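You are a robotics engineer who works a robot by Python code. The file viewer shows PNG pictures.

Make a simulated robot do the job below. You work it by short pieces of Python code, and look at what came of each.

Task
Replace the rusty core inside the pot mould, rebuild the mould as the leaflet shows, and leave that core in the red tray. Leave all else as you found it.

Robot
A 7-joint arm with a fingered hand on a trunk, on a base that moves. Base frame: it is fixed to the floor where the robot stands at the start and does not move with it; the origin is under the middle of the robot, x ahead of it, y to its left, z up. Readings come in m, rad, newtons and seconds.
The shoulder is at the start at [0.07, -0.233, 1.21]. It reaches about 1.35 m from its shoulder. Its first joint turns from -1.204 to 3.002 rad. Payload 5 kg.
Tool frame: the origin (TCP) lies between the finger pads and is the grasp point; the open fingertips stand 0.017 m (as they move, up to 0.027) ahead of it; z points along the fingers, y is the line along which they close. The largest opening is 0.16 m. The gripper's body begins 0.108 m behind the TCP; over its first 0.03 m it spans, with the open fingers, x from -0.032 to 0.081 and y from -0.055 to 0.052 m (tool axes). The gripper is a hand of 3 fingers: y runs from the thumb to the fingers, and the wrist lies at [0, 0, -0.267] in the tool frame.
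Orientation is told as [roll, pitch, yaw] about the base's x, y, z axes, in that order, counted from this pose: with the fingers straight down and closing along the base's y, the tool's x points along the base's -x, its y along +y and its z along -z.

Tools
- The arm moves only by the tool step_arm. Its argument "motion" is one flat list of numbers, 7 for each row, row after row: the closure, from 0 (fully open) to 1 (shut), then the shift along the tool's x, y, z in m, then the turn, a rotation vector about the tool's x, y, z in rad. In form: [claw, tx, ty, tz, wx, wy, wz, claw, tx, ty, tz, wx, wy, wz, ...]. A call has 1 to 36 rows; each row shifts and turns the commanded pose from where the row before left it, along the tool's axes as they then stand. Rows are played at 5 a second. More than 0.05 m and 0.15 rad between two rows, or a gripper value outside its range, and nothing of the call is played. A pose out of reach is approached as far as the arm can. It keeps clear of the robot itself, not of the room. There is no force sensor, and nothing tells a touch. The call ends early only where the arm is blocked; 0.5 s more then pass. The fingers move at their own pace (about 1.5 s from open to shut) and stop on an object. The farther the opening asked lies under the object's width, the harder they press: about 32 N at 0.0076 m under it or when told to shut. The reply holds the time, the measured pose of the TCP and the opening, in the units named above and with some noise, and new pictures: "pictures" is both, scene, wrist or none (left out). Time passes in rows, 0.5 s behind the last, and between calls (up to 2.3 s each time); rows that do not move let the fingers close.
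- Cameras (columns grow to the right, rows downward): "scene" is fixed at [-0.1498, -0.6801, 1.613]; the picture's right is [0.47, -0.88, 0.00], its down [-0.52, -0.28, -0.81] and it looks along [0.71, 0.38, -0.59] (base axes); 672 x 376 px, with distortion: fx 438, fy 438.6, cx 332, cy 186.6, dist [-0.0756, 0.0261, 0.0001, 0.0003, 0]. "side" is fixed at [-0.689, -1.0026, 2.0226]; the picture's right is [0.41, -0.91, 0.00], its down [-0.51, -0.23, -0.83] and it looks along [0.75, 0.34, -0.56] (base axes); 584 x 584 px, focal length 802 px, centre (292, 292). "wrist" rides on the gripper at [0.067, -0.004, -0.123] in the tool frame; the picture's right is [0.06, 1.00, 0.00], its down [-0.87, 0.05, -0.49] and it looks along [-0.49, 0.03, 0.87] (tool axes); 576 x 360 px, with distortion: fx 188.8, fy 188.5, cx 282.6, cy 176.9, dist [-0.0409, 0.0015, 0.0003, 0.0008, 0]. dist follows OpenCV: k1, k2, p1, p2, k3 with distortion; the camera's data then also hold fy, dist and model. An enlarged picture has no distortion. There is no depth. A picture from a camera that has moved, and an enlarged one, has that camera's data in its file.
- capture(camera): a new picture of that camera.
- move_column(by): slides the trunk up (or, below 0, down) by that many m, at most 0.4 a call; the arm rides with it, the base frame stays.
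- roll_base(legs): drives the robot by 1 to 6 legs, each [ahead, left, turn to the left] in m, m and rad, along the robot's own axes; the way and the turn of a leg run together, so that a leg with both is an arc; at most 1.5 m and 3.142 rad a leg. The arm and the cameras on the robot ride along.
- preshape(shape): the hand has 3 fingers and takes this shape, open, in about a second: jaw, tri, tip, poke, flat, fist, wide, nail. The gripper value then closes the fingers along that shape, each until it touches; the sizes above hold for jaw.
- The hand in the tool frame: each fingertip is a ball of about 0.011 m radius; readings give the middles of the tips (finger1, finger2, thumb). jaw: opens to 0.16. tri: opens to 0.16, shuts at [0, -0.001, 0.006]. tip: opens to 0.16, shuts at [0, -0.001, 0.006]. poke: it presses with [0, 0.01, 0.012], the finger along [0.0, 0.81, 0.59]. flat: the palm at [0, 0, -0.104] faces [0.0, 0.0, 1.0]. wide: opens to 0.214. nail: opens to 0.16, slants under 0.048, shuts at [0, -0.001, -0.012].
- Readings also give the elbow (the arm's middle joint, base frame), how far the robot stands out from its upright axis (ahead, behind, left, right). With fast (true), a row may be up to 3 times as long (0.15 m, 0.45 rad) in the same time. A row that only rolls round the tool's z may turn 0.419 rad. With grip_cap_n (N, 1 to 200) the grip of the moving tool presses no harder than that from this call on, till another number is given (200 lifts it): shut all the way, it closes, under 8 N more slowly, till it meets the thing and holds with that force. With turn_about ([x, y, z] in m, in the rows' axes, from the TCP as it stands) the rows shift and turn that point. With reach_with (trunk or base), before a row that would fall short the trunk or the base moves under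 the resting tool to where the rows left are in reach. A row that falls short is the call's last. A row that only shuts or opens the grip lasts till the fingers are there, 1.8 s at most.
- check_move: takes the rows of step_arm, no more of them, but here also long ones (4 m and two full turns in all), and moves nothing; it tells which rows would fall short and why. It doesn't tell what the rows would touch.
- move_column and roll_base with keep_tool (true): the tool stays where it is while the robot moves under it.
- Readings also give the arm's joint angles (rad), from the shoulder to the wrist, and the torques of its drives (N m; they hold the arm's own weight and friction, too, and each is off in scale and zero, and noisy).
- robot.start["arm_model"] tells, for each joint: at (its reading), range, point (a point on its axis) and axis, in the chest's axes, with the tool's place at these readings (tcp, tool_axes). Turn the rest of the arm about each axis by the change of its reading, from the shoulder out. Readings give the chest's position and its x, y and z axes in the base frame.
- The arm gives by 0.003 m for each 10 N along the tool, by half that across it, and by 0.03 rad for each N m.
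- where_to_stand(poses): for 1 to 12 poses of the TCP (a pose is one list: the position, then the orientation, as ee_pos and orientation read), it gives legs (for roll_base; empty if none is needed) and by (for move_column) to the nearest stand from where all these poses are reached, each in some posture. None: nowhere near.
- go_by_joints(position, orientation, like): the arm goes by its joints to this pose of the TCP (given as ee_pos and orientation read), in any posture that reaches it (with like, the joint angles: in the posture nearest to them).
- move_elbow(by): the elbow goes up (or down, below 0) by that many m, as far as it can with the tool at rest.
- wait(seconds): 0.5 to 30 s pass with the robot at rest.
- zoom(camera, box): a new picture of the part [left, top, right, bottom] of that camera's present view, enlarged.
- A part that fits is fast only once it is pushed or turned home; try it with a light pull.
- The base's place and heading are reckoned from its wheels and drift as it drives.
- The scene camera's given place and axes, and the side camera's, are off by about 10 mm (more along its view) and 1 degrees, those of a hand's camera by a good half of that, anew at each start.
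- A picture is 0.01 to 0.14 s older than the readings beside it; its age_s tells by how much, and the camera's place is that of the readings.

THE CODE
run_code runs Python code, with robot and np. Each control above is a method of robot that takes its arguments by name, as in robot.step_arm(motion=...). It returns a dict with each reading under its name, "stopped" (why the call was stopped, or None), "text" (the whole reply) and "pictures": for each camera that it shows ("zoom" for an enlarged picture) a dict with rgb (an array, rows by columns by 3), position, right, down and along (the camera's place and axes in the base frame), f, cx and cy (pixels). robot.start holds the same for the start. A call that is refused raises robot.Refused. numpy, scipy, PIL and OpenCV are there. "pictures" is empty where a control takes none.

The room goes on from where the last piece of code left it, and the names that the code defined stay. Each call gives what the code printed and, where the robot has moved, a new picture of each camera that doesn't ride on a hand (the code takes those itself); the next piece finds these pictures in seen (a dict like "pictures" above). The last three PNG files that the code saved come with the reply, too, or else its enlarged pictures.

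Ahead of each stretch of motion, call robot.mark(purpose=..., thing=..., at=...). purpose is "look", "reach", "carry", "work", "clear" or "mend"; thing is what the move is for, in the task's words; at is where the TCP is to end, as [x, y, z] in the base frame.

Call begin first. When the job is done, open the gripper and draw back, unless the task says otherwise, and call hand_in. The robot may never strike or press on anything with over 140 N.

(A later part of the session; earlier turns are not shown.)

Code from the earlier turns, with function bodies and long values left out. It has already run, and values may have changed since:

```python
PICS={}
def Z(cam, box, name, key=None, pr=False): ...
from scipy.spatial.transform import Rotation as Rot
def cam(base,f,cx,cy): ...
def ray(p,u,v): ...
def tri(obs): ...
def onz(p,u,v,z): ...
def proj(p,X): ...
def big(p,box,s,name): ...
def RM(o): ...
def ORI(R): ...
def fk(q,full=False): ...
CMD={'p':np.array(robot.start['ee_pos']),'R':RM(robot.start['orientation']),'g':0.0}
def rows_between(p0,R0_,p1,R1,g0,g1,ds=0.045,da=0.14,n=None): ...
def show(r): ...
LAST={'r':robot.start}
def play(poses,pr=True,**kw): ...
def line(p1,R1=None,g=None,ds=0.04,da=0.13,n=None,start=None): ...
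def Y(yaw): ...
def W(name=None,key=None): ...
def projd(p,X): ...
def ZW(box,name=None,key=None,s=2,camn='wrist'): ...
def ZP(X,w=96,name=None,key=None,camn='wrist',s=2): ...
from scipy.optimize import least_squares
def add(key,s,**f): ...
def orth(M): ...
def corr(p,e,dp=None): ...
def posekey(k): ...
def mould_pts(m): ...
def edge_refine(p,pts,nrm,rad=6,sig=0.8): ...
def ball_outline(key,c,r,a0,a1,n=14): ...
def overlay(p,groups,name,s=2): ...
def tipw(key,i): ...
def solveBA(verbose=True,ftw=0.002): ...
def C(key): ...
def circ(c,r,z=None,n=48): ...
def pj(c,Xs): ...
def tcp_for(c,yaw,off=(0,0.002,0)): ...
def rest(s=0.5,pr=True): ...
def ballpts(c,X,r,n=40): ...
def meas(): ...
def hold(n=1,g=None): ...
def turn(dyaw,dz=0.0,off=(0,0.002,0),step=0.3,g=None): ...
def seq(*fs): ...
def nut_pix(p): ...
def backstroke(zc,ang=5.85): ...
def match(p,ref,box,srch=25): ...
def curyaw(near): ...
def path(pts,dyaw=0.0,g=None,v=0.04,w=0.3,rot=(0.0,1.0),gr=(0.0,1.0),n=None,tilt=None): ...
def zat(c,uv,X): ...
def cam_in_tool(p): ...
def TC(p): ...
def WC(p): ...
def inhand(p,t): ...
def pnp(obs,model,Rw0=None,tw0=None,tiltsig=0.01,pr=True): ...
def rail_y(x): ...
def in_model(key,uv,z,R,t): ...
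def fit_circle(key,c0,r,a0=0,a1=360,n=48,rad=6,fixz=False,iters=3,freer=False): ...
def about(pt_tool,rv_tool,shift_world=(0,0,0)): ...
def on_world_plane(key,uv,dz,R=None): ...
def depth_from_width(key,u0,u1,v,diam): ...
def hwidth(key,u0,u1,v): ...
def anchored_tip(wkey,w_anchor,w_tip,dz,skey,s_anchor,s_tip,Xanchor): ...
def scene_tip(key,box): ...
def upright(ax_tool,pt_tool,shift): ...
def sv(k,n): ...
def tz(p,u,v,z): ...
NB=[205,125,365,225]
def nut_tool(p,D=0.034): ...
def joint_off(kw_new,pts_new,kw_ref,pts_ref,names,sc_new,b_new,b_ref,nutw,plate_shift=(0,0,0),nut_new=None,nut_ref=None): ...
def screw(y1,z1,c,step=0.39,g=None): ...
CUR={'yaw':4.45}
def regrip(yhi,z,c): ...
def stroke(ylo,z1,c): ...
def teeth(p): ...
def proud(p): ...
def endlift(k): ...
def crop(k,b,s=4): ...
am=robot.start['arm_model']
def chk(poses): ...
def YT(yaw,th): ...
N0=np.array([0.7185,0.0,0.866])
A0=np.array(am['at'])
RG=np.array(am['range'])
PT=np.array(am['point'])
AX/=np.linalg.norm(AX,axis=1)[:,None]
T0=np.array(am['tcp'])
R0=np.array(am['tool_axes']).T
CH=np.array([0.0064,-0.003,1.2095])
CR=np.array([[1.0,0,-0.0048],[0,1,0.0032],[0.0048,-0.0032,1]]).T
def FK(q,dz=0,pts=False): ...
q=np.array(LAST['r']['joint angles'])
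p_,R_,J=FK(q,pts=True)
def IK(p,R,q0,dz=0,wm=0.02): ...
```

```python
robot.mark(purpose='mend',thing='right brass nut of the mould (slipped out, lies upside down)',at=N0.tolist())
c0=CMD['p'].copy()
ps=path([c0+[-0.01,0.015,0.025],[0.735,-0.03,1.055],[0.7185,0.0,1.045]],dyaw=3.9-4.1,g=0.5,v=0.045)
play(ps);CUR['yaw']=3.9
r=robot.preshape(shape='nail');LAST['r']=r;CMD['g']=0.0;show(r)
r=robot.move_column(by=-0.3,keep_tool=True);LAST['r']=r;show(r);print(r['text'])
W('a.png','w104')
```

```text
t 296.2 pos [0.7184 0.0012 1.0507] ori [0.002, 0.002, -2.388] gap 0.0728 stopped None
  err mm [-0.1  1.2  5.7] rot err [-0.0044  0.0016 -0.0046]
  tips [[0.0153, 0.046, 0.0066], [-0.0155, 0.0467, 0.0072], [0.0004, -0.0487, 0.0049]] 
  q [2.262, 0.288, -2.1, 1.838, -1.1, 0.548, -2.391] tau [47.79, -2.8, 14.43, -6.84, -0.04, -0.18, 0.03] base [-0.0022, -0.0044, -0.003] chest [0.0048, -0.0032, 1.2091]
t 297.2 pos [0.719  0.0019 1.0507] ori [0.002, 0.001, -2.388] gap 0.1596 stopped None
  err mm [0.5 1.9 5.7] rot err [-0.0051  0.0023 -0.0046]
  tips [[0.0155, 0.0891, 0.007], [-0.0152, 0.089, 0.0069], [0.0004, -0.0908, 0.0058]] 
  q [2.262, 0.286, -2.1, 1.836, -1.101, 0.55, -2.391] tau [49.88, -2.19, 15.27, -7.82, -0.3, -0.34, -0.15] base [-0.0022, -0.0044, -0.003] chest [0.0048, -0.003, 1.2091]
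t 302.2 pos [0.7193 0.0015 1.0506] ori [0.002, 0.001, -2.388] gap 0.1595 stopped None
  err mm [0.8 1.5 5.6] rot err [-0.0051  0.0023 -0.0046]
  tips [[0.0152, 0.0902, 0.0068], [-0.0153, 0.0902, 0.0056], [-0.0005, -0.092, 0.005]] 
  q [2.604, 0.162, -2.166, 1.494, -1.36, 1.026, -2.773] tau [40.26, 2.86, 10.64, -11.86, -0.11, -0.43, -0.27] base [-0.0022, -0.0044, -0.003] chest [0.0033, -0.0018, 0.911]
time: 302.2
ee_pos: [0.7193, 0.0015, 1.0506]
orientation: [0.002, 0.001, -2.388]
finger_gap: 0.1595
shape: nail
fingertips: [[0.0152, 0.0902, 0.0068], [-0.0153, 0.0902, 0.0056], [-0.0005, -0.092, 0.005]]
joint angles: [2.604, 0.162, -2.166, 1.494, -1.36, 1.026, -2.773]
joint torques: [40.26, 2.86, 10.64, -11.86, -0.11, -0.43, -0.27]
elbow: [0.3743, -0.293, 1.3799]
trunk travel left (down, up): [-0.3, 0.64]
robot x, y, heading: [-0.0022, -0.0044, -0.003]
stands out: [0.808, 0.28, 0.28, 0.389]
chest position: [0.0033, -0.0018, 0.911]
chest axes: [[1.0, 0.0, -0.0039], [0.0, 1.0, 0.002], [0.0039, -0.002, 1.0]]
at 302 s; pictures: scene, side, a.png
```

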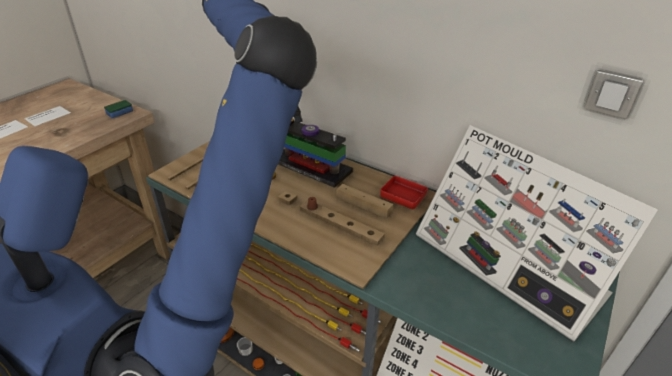

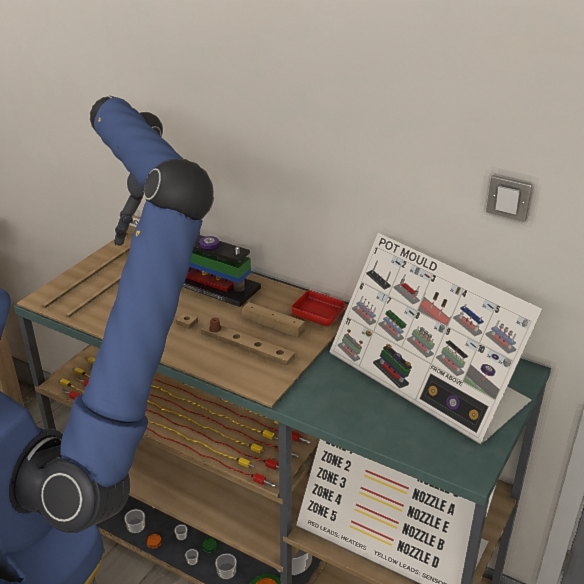

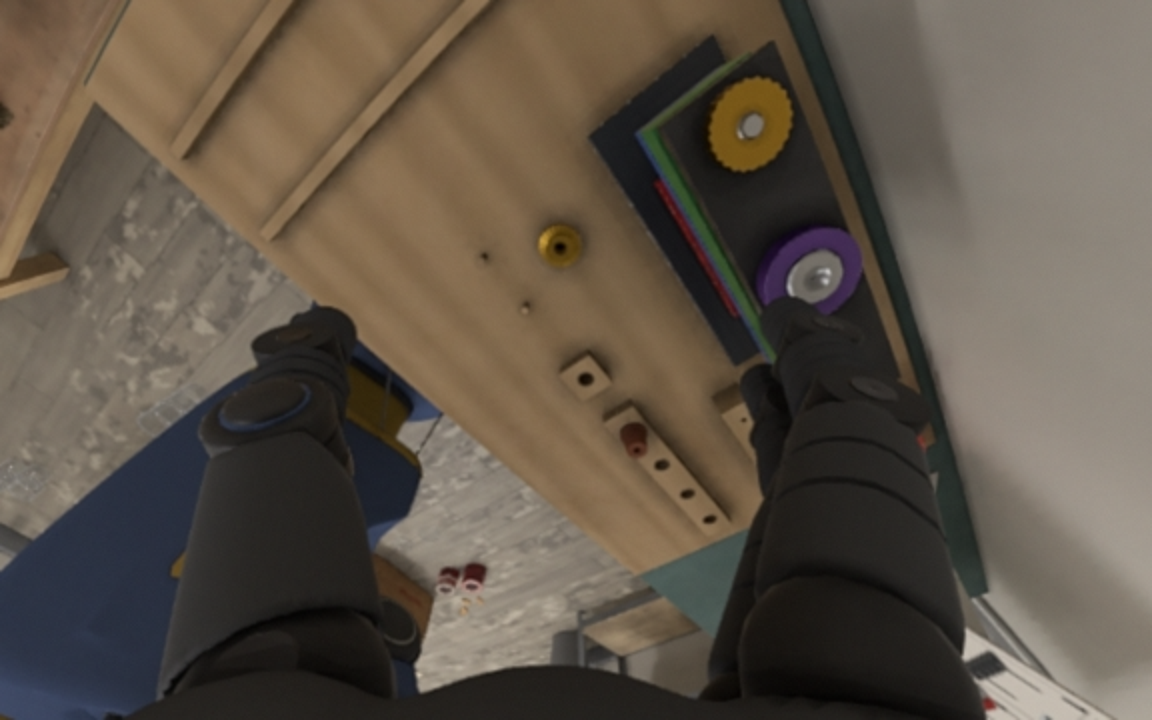

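```python
CMD['p']=np.array([0.7191,0.0016,1.0506])
w=WC(ZW([250,100,310,145],None,'w104a'));u,v=nut_pix(PICS['w104a']);print(u,v,onz(w,u/2,v/2,0.876))
zs=[1.047,1.040,1.030,1.014,0.992,0.966,0.942,0.923,0.911,0.905];gs=[0.2,0.4,0.55,0.68,0.7,0.71,0.71,0.71,0.71,0.71]
ps=[(np.array([0.7191-0.0008*min(1,i/5),0.0016-0.0016*min(1,i/5),z]),CMD['R'],g) for i,(z,g) in enumerate(zip(zs,gs))]
play(ps,grip_cap_n=5);rest(0.5)
ZW(NB,'a.png','w105a');W('b.png','w105');ZW([235,120,325,190],'c.png','sc105',camn='scene')
```

```text
577.5637813211845 379.51936218678816 [ 0.7172 -0.0011  0.876 ]
t 304.6 pos [0.719  0.0009 0.9039] ori [0.002, 0.001, -2.388] gap 0.0493 stopped None
  err mm [ 0.7  0.9 -1.1] rot err [-0.0051  0.0023 -0.0046]
  tips [[0.0142, 0.0347, -0.0117], [-0.0154, 0.0336, -0.012], [0.0, -0.0365, -0.0073]] 
  q [2.482, 0.241, -2.15, 1.723, -1.131, 0.813, -2.492] tau [43.27, 0.39, 12.13, -10.04, -0.2, -0.27, -0.15] base [-0.0022, -0.0044, -0.003] chest [0.0041, -0.0019, 0.9091]
t 305.1 pos [0.7189 0.0011 0.904 ] ori [0.002, 0.001, -2.388] gap 0.0473 stopped None
  err mm [ 0.6  1.1 -1. ] rot err [-0.0051  0.0023 -0.0046]
  tips [[0.0142, 0.0347, -0.0117], [-0.0154, 0.0336, -0.012], [0.0, -0.0345, -0.0127]] 
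  q [2.482, 0.241, -2.15, 1.723, -1.131, 0.813, -2.492] tau [43.91, -0.22, 13.19, -10.78, -0.12, -0.31, -0.18] base [-0.0022, -0.0044, -0.003] chest [0.004, -0.0018, 0.9091]
at 305 s; pictures: scene, side, a.png, b.png, c.png
```

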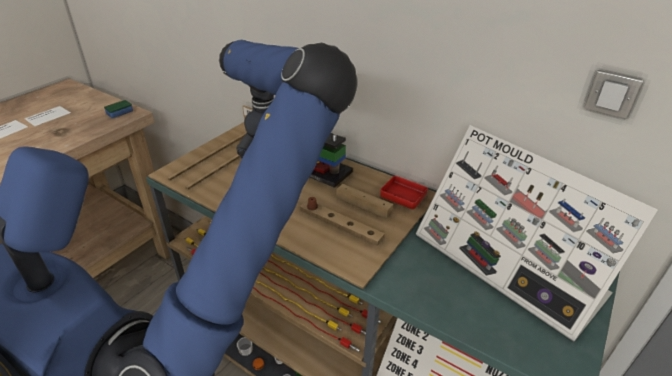

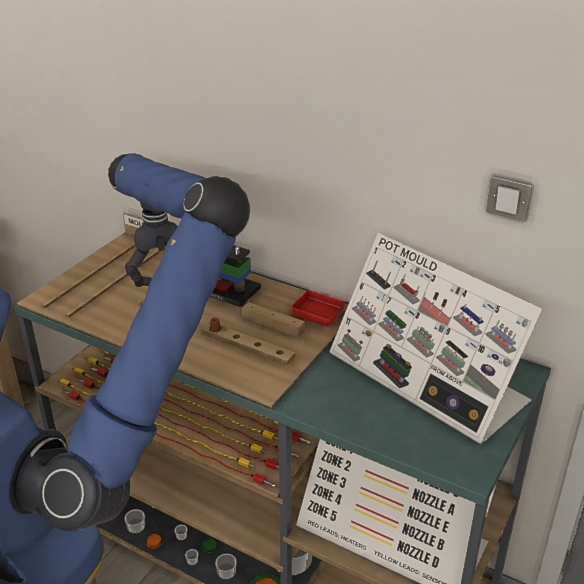

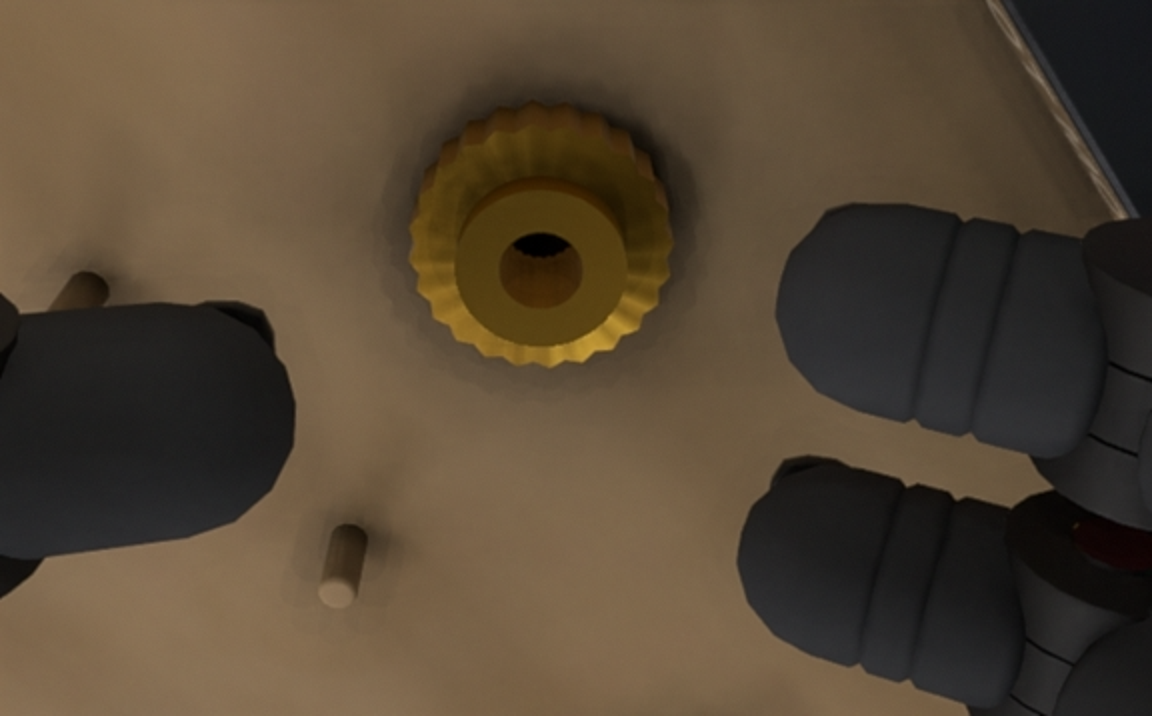

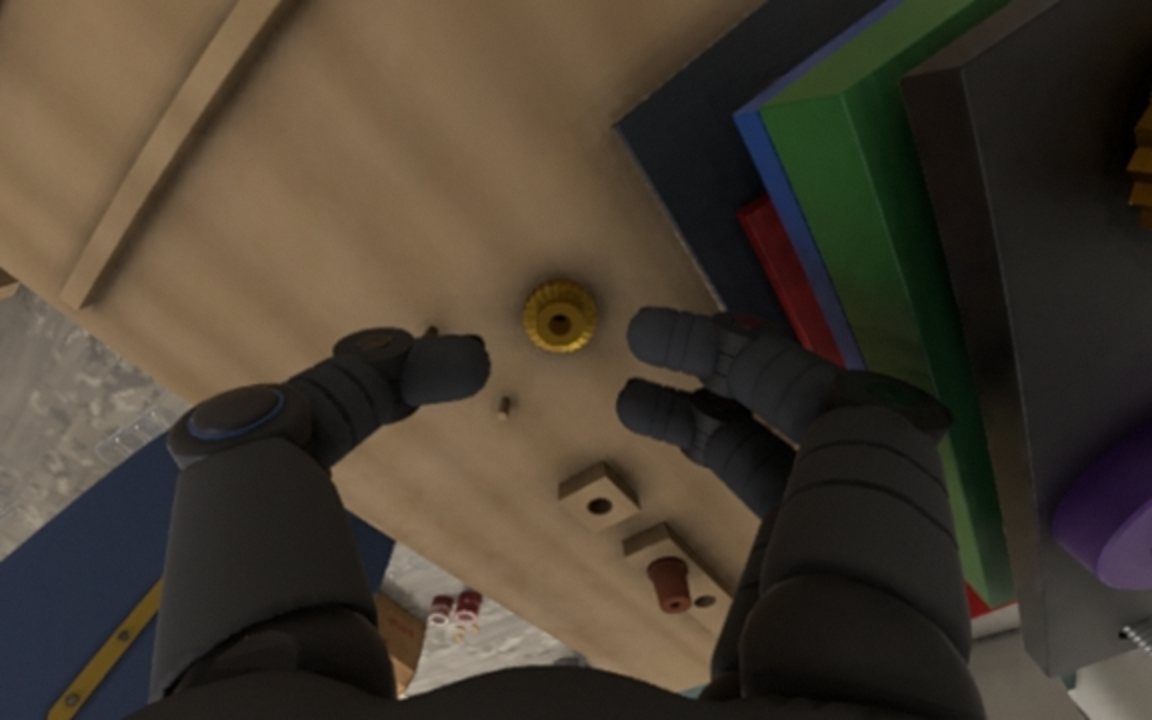

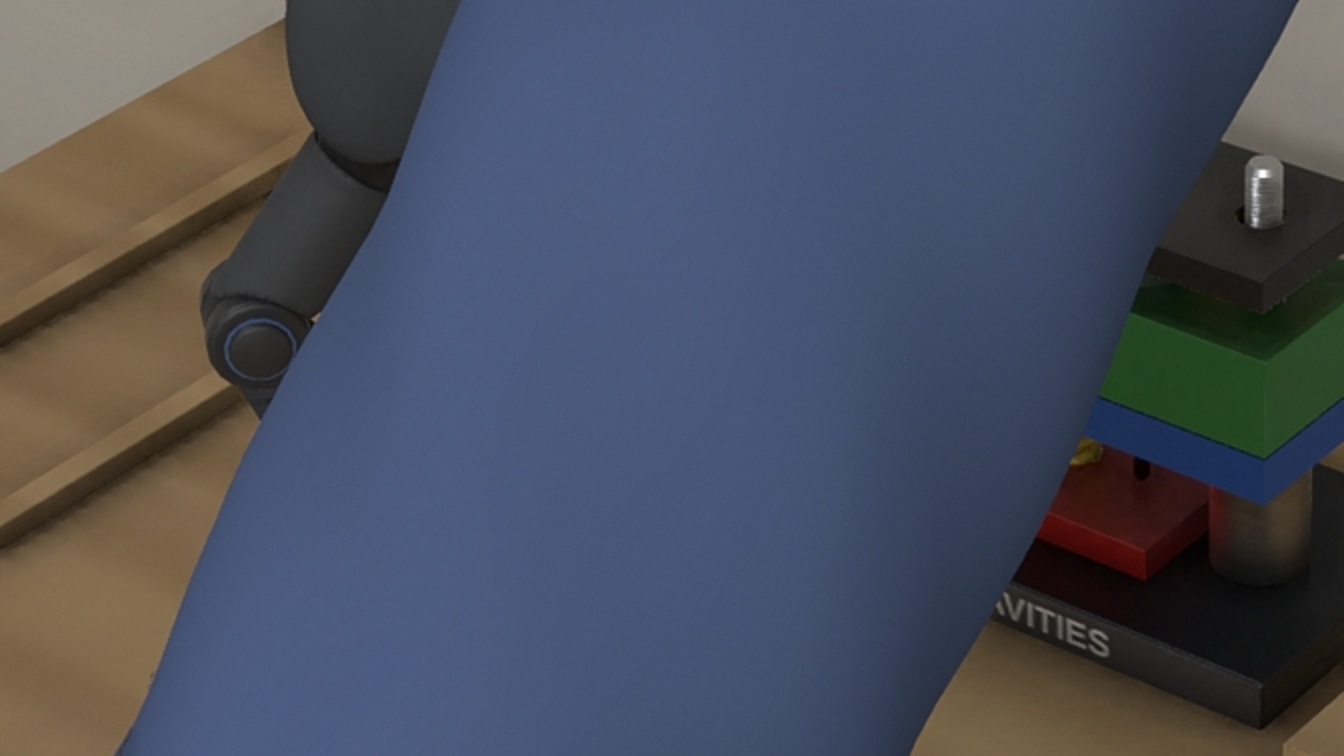

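```python
t=tz(PICS['w105a'],541,269,0.028);print('nut in tool',t)
nw=CMD['p']+CMD['R']@t;print('nut (command frame)',nw)
print(chk([(np.array([0.73,0.04,0.91]),YT(3.55,0.5),1),(np.array([0.73,0.07,0.91]),YT(3.4,1.0),1),(np.array([0.73,0.085,0.90]),YT(3.3,1.25),1),(np.array([0.73,0.085,0.889]),YT(3.3,1.4),1),(np.array([0.73,0.085,0.889]),YT(3.3,1.48),1)])['text'])
tgt=tcp_for([nw[0],nw[1],0.868],3.7,(0,0.001,0))
ps=path([tgt+[0,0,0.012],tgt],dyaw=-0.2,v=0.012,rot=(0,0.6));CUR['yaw']=3.7
play(ps);rest(0.5)
ZW(NB,'a.png','w106a');W('b.png','w106')
```

```text
nut in tool [-0.0019  0.0007  0.028 ]
nut (command frame) [ 0.7174 -0.0019  0.877 ]
every row is in reach
fingertips at the last pose, as now bent (base frame): [[0.726, 0.05, 0.904], [0.723, 0.049, 0.875], [0.713, 0.118, 0.89]]
t 306.4 pos [ 0.7171 -0.0003  0.8666] ori [-0.003, 0.001, -2.585] gap 0.0475 stopped None
  err mm [ 0.2  0.7 -1.4] rot err [-0.0003  0.0059 -0.0016]
  tips [[0.0142, 0.0347, -0.0117], [-0.0154, 0.0336, -0.012], [0.0, -0.0345, -0.0127]] 
  q [2.423, 0.267, -2.117, 1.761, -1.138, 0.744, -2.267] tau [44.67, 0.0, 13.51, -10.03, 0.01, -0.35, -0.19] base [-0.0022, -0.0044, -0.003] chest [0.0041, -0.0019, 0.9091]
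t 306.9 pos [ 0.717  -0.0003  0.8664] ori [-0.003, 0.001, -2.585] gap 0.0475 stopped None
  err mm [ 0.1  0.7 -1.6] rot err [-0.0003  0.0059 -0.0016]
  tips [[0.0142, 0.0347, -0.0117], [-0.0154, 0.0336, -0.012], [0.0, -0.0345, -0.0127]] 
  q [2.423, 0.267, -2.117, 1.761, -1.138, 0.744, -2.267] tau [45.48, -0.01, 13.16, -10.09, -0.19, -0.34, -0.17] base [-0.0022, -0.0044, -0.003] chest [0.004, -0.0019, 0.9091]
at 307 s; pictures: scene, side, a.png, b.png
```

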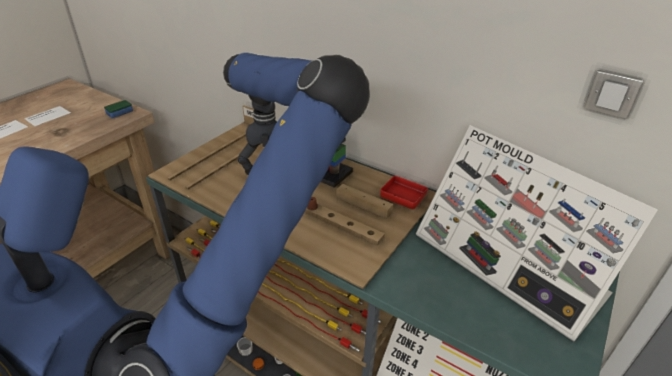

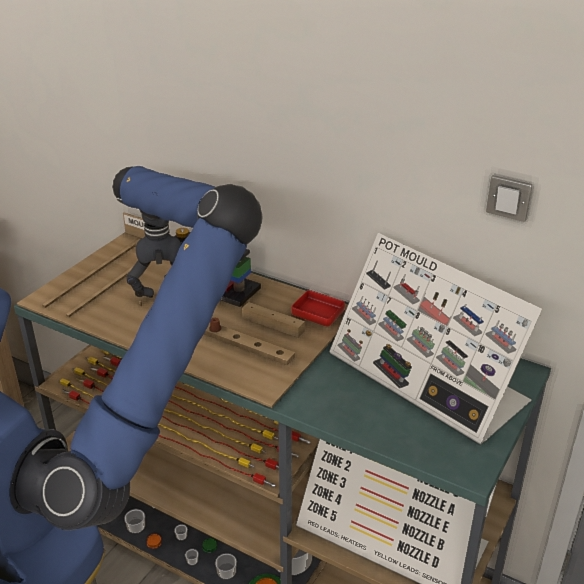

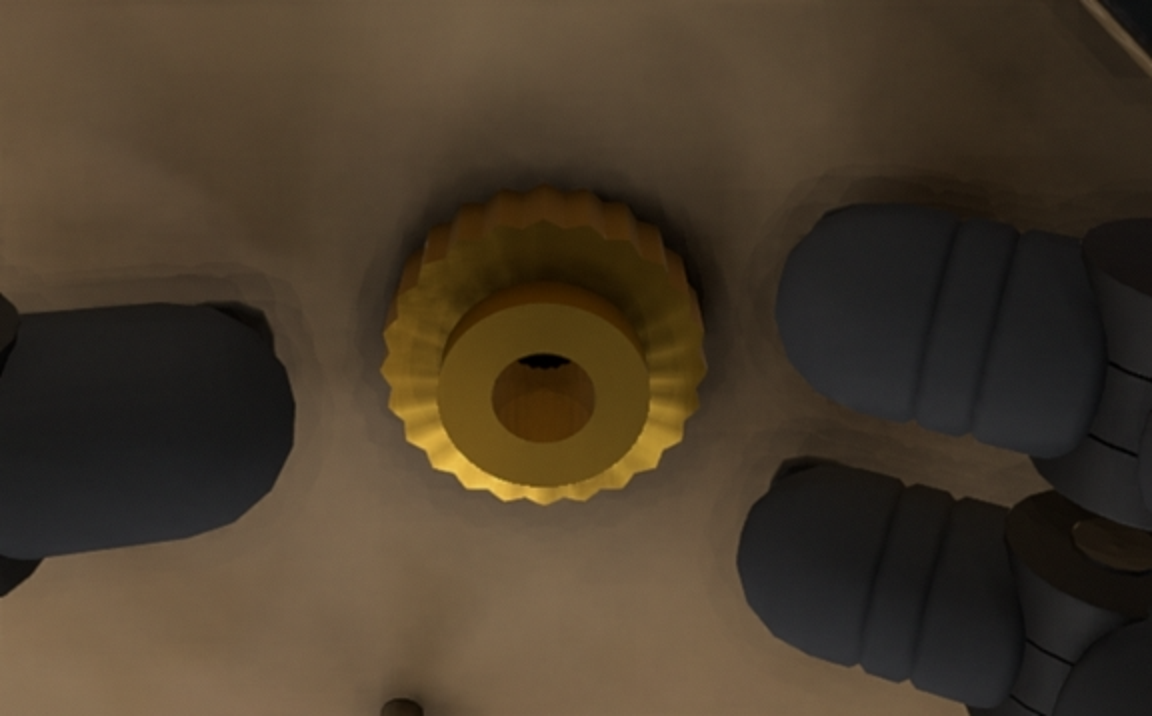

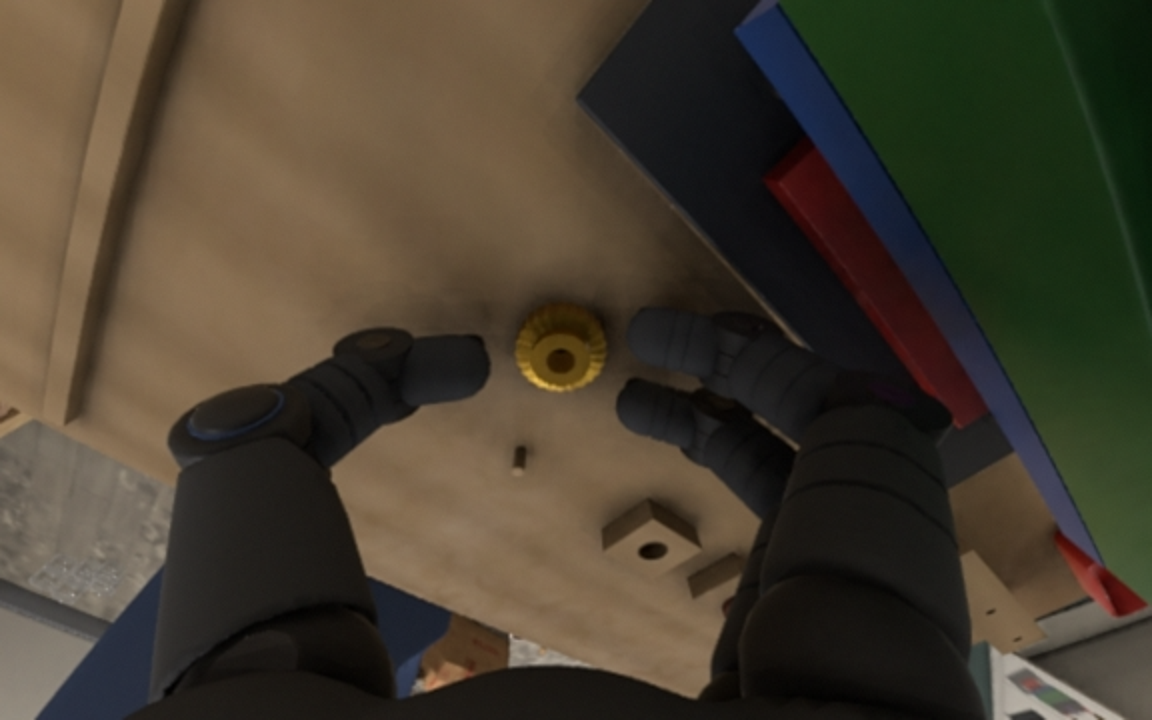

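```python
t=tz(PICS['w106a'],543,398,-0.0096);print('nut in tool',t)
p0=CMD['p']+CMD['R']@np.array([t[0],0,0])
ps=[(np.array([p0[0],p0[1],z]),CMD['R'],0.73) for z in (0.8655,0.8635,0.862,0.861)]
play(ps,grip_cap_n=5)
r=LAST['r']
ZW(NB,'a.png','w107a')
```

```text
nut in tool [ 0.0011  0.001  -0.0096]
t 308.2 pos [ 0.7178 -0.0006  0.86  ] ori [-0.003, 0.001, -2.585] gap 0.0425 stopped None
  err mm [ 0.  -0.1 -1. ] rot err [-0.0003  0.0059 -0.0016]
  tips [[0.0154, 0.0316, -0.0119], [-0.0153, 0.0317, -0.0118], [0.0007, -0.033, -0.0141]] 
  q [2.412, 0.267, -2.117, 1.763, -1.133, 0.733, -2.264] tau [45.81, -0.21, 14.43, -9.47, -0.1, -0.31, -0.18] base [-0.0022, -0.0044, -0.003] chest [0.0041, -0.0019, 0.9091]
at 308 s; pictures: scene, side, a.png
```

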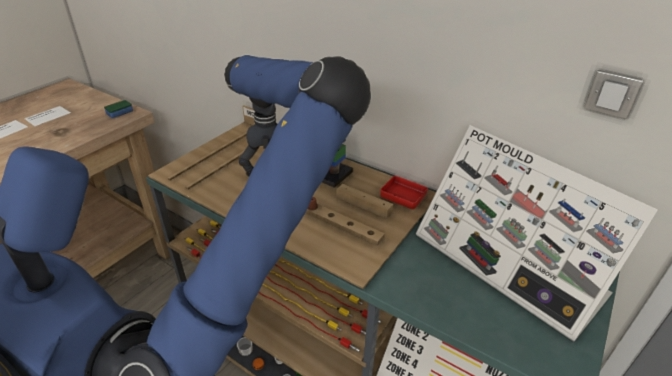

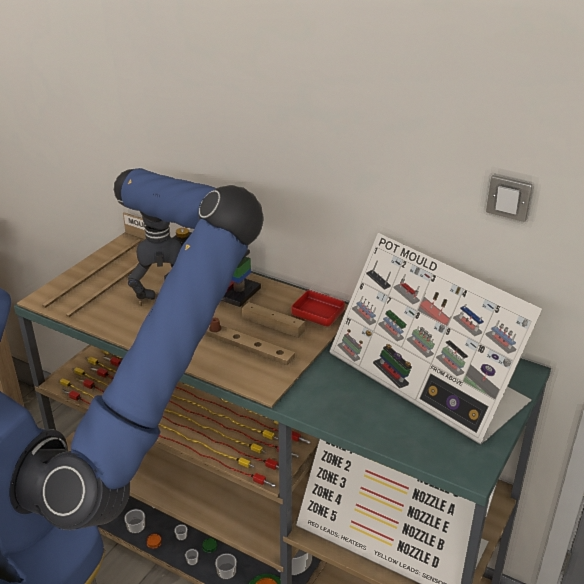

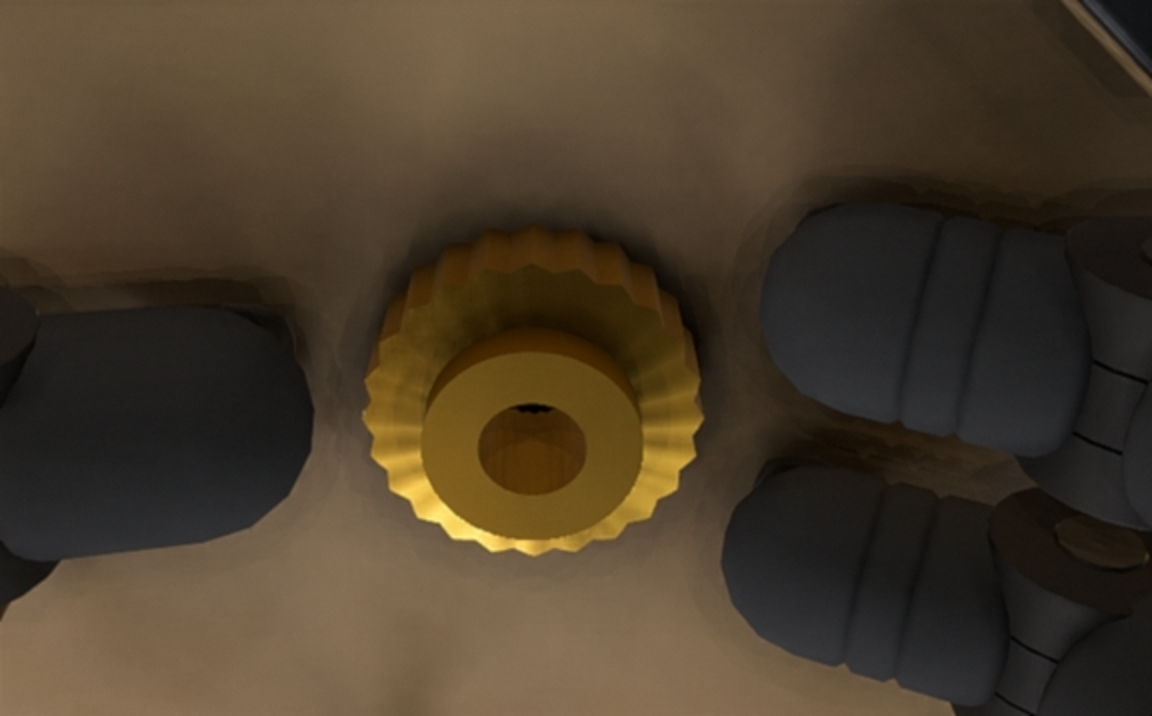

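```python
p0=CMD['p'].copy()
play([(p0+[0,0,-0.0015],CMD['R'],0.73),(p0+[0,0,-0.0028],CMD['R'],0.73),(p0+[0,0,-0.0028],CMD['R'],1.0)],grip_cap_n=5)
ZW(NB,'a.png','w108a');ZW([110,255,190,325],'b.png','sd108',camn='side')
```

```text
t 309.9 pos [ 0.7182 -0.0005  0.8578] ori [-0.003, 0.001, -2.585] gap 0.0249 stopped None
  err mm [ 0.4 -0.  -0.4] rot err [-0.0003  0.0059 -0.0016]
  tips [[0.015, 0.0214, -0.0119], [-0.0146, 0.0218, -0.0125], [-0.0003, -0.0267, -0.0131]] 
  q [2.41, 0.267, -2.117, 1.765, -1.131, 0.73, -2.262] tau [45.25, -1.22, 13.36, -10.44, -0.26, -0.44, -0.09] base [-0.0022, -0.0044, -0.003] chest [0.0041, -0.0019, 0.9091]
at 310 s; pictures: scene, side, a.png, b.png
```

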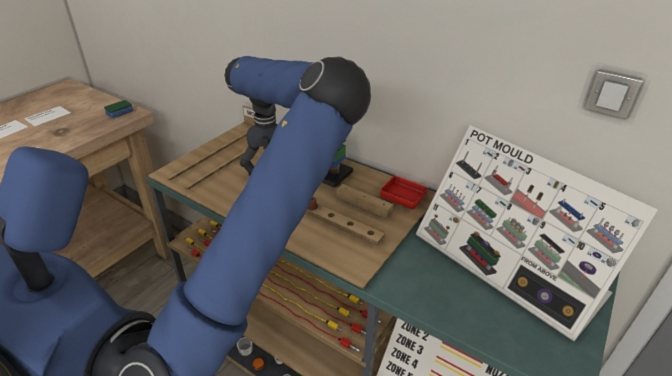

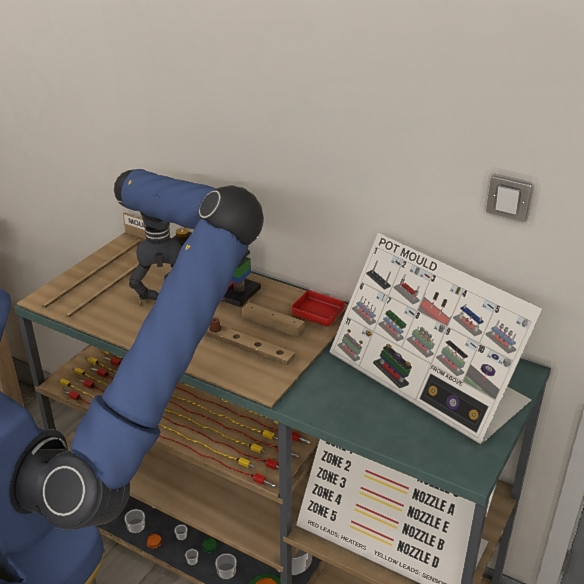

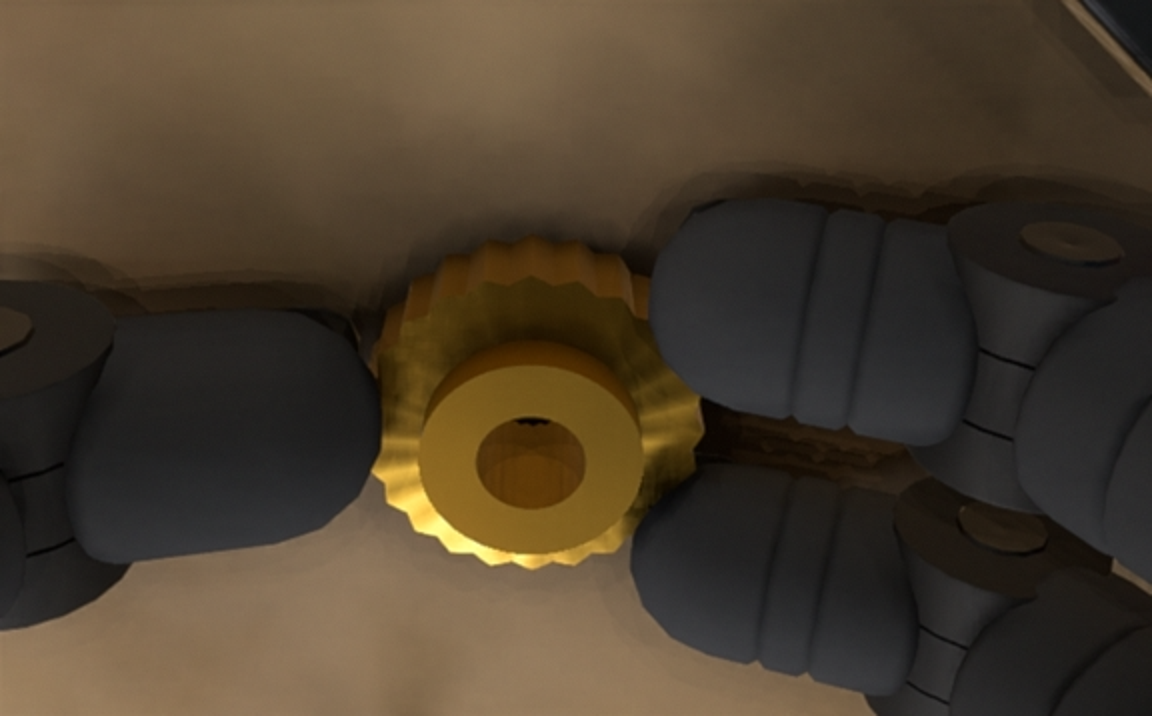

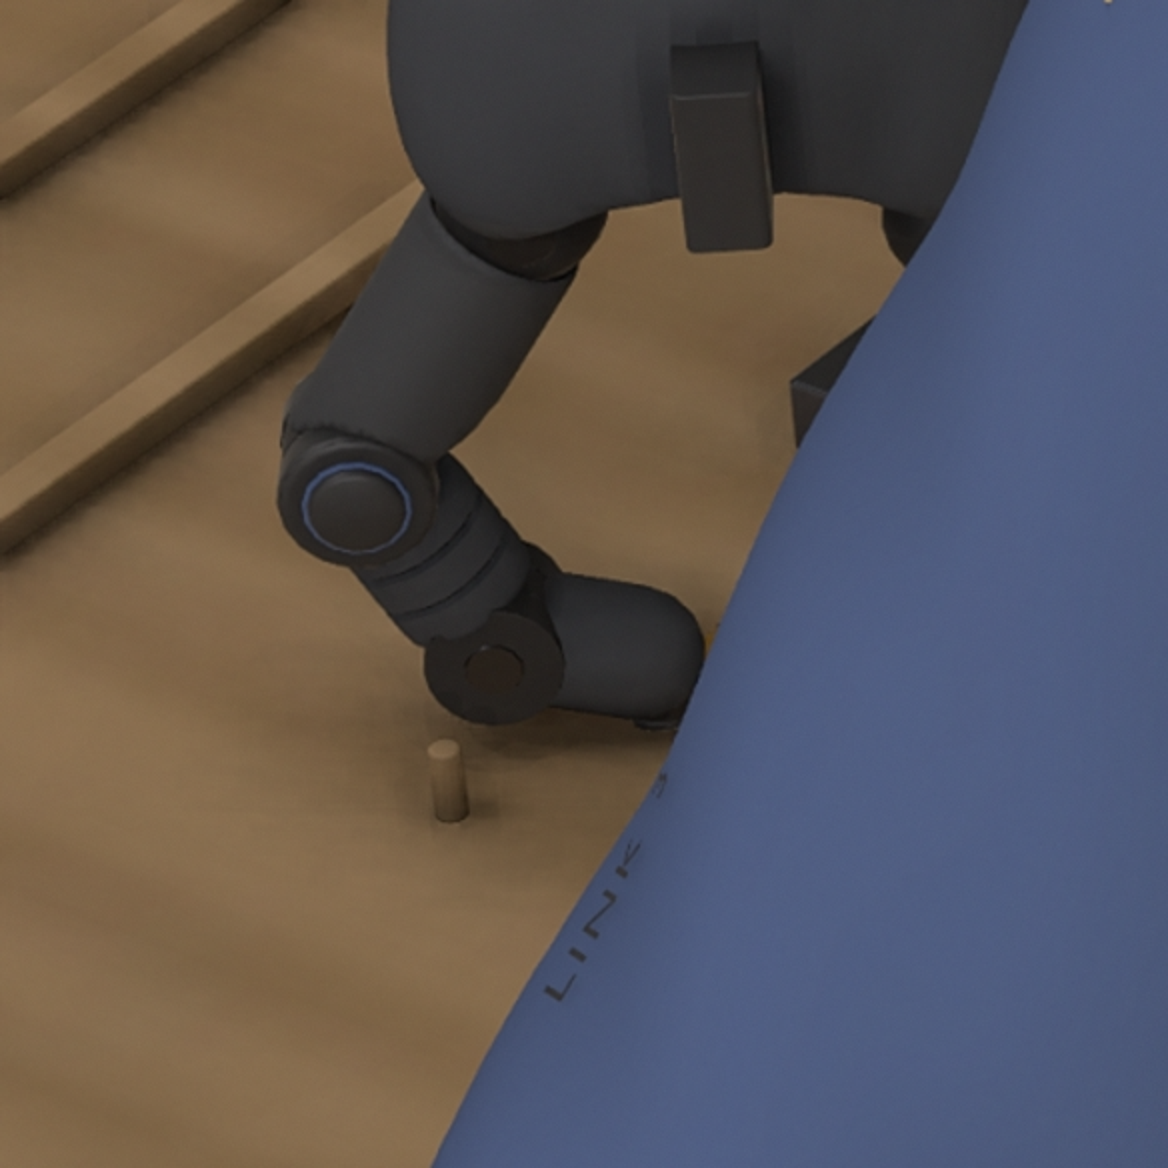

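```python
p0=CMD['p'].copy()
play([(p0,CMD['R'],0.79),(p0+[0,0,-0.0015],CMD['R'],0.79),(p0+[0,0,-0.003],CMD['R'],0.79),(p0+[0,0,-0.0042],CMD['R'],0.79)],grip_cap_n=5)
ZW(NB,'a.png','w109a');ZW([110,255,190,325],'b.png','sd109',camn='side')
```

```text
t 311.9 pos [ 0.7177 -0.0005  0.8567] ori [-0.001, 0.003, -2.585] gap 0.0342 stopped None
  err mm [-0.1 -0.   2.7] rot err [-0.0009  0.0032 -0.0016]
  tips [[0.0148, 0.0273, -0.012], [-0.0147, 0.0266, -0.0132], [0.0006, -0.0286, -0.0142]] 
  q [2.409, 0.269, -2.117, 1.766, -1.131, 0.724, -2.26] tau [40.07, -3.11, 9.9, -6.82, -0.32, 0.07, -0.26] base [-0.0022, -0.0044, -0.003] chest [0.0035, -0.0016, 0.909]
at 312 s; pictures: scene, side, a.png, b.png
```

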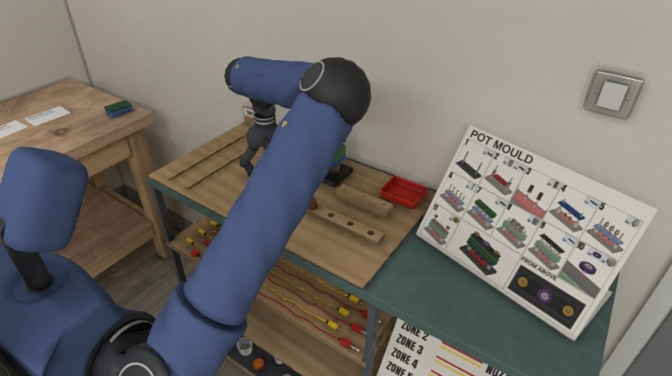

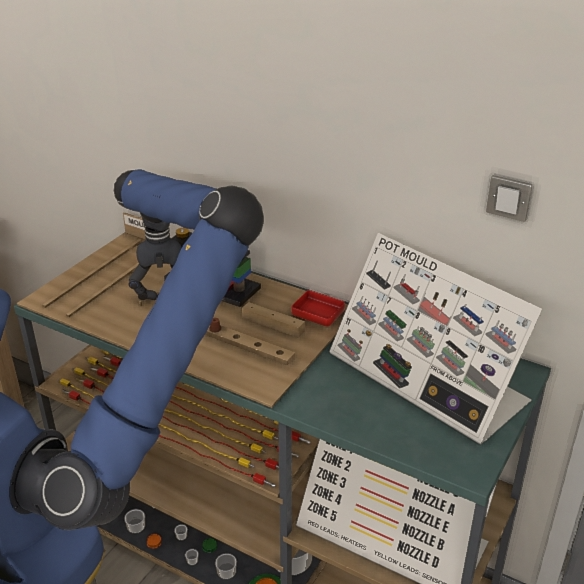

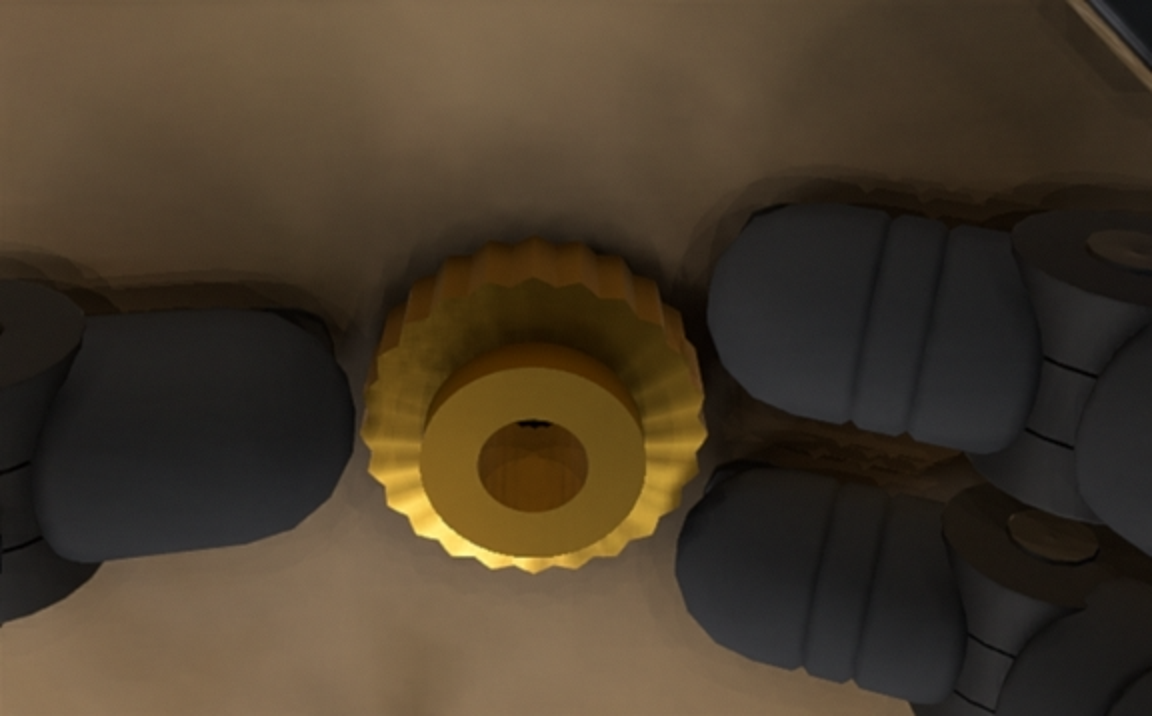

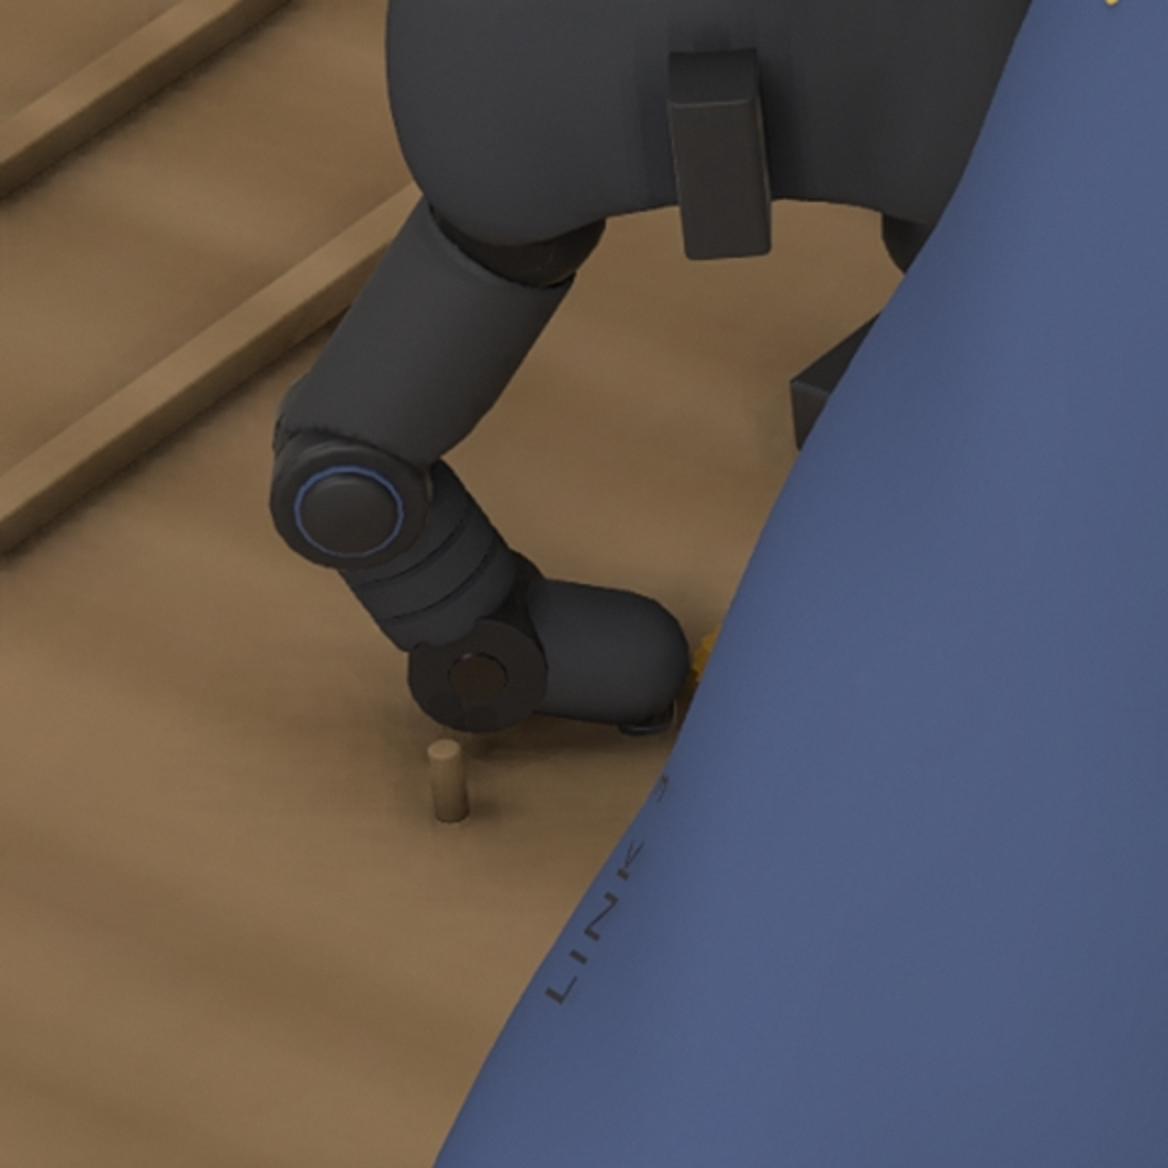

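```python
p0=CMD['p']+[0,0,0.0012]
play([(p0,CMD['R'],0.80),(p0,CMD['R'],1.0)],grip_cap_n=5)
ZW(NB,'a.png','w110a')
play([(p0+[0,0,0.004],CMD['R'],1.0),(p0+[0,0,0.011],CMD['R'],1.0),(p0+[0,0,0.019],CMD['R'],1.0)])
ZW(NB,'b.png','w110b');ZW([110,255,190,325],'c.png','sd110',camn='side')
```

```text
t 312.7 pos [ 0.7195 -0.0007  0.856 ] ori [0.0, 0.004, -2.586] gap 0.0325 stopped None
  err mm [ 1.7 -0.2  0.8] rot err [-0.0012  0.0018 -0.0026]
  tips [[0.0148, 0.0255, -0.0129], [-0.0147, 0.0259, -0.0131], [0.0003, -0.0257, -0.0142]] 
  q [2.407, 0.267, -2.119, 1.765, -1.133, 0.724, -2.26] tau [41.7, -2.59, 12.52, -7.99, 0.56, -0.17, -0.17] base [-0.0022, -0.0044, -0.003] chest [0.0036, -0.0018, 0.9089]
t 313.8 pos [0.718  0.0006 0.8727] ori [-0.002, 0.004, -2.586] gap 0.0258 stopped None
  err mm [ 0.2  1.1 -1.5] rot err [ 0.0004  0.0029 -0.0026]
  tips [[0.0148, 0.0217, -0.0131], [-0.0153, 0.0214, -0.0131], [-0.0006, -0.0234, -0.014]] 
  q [2.426, 0.264, -2.114, 1.751, -1.147, 0.75, -2.276] tau [45.09, -0.74, 12.94, -10.55, -0.24, -0.16, -0.32] base [-0.0022, -0.0044, -0.003] chest [0.004, -0.0015, 0.9088]
at 315 s; pictures: scene, side, a.png, b.png, c.png
```

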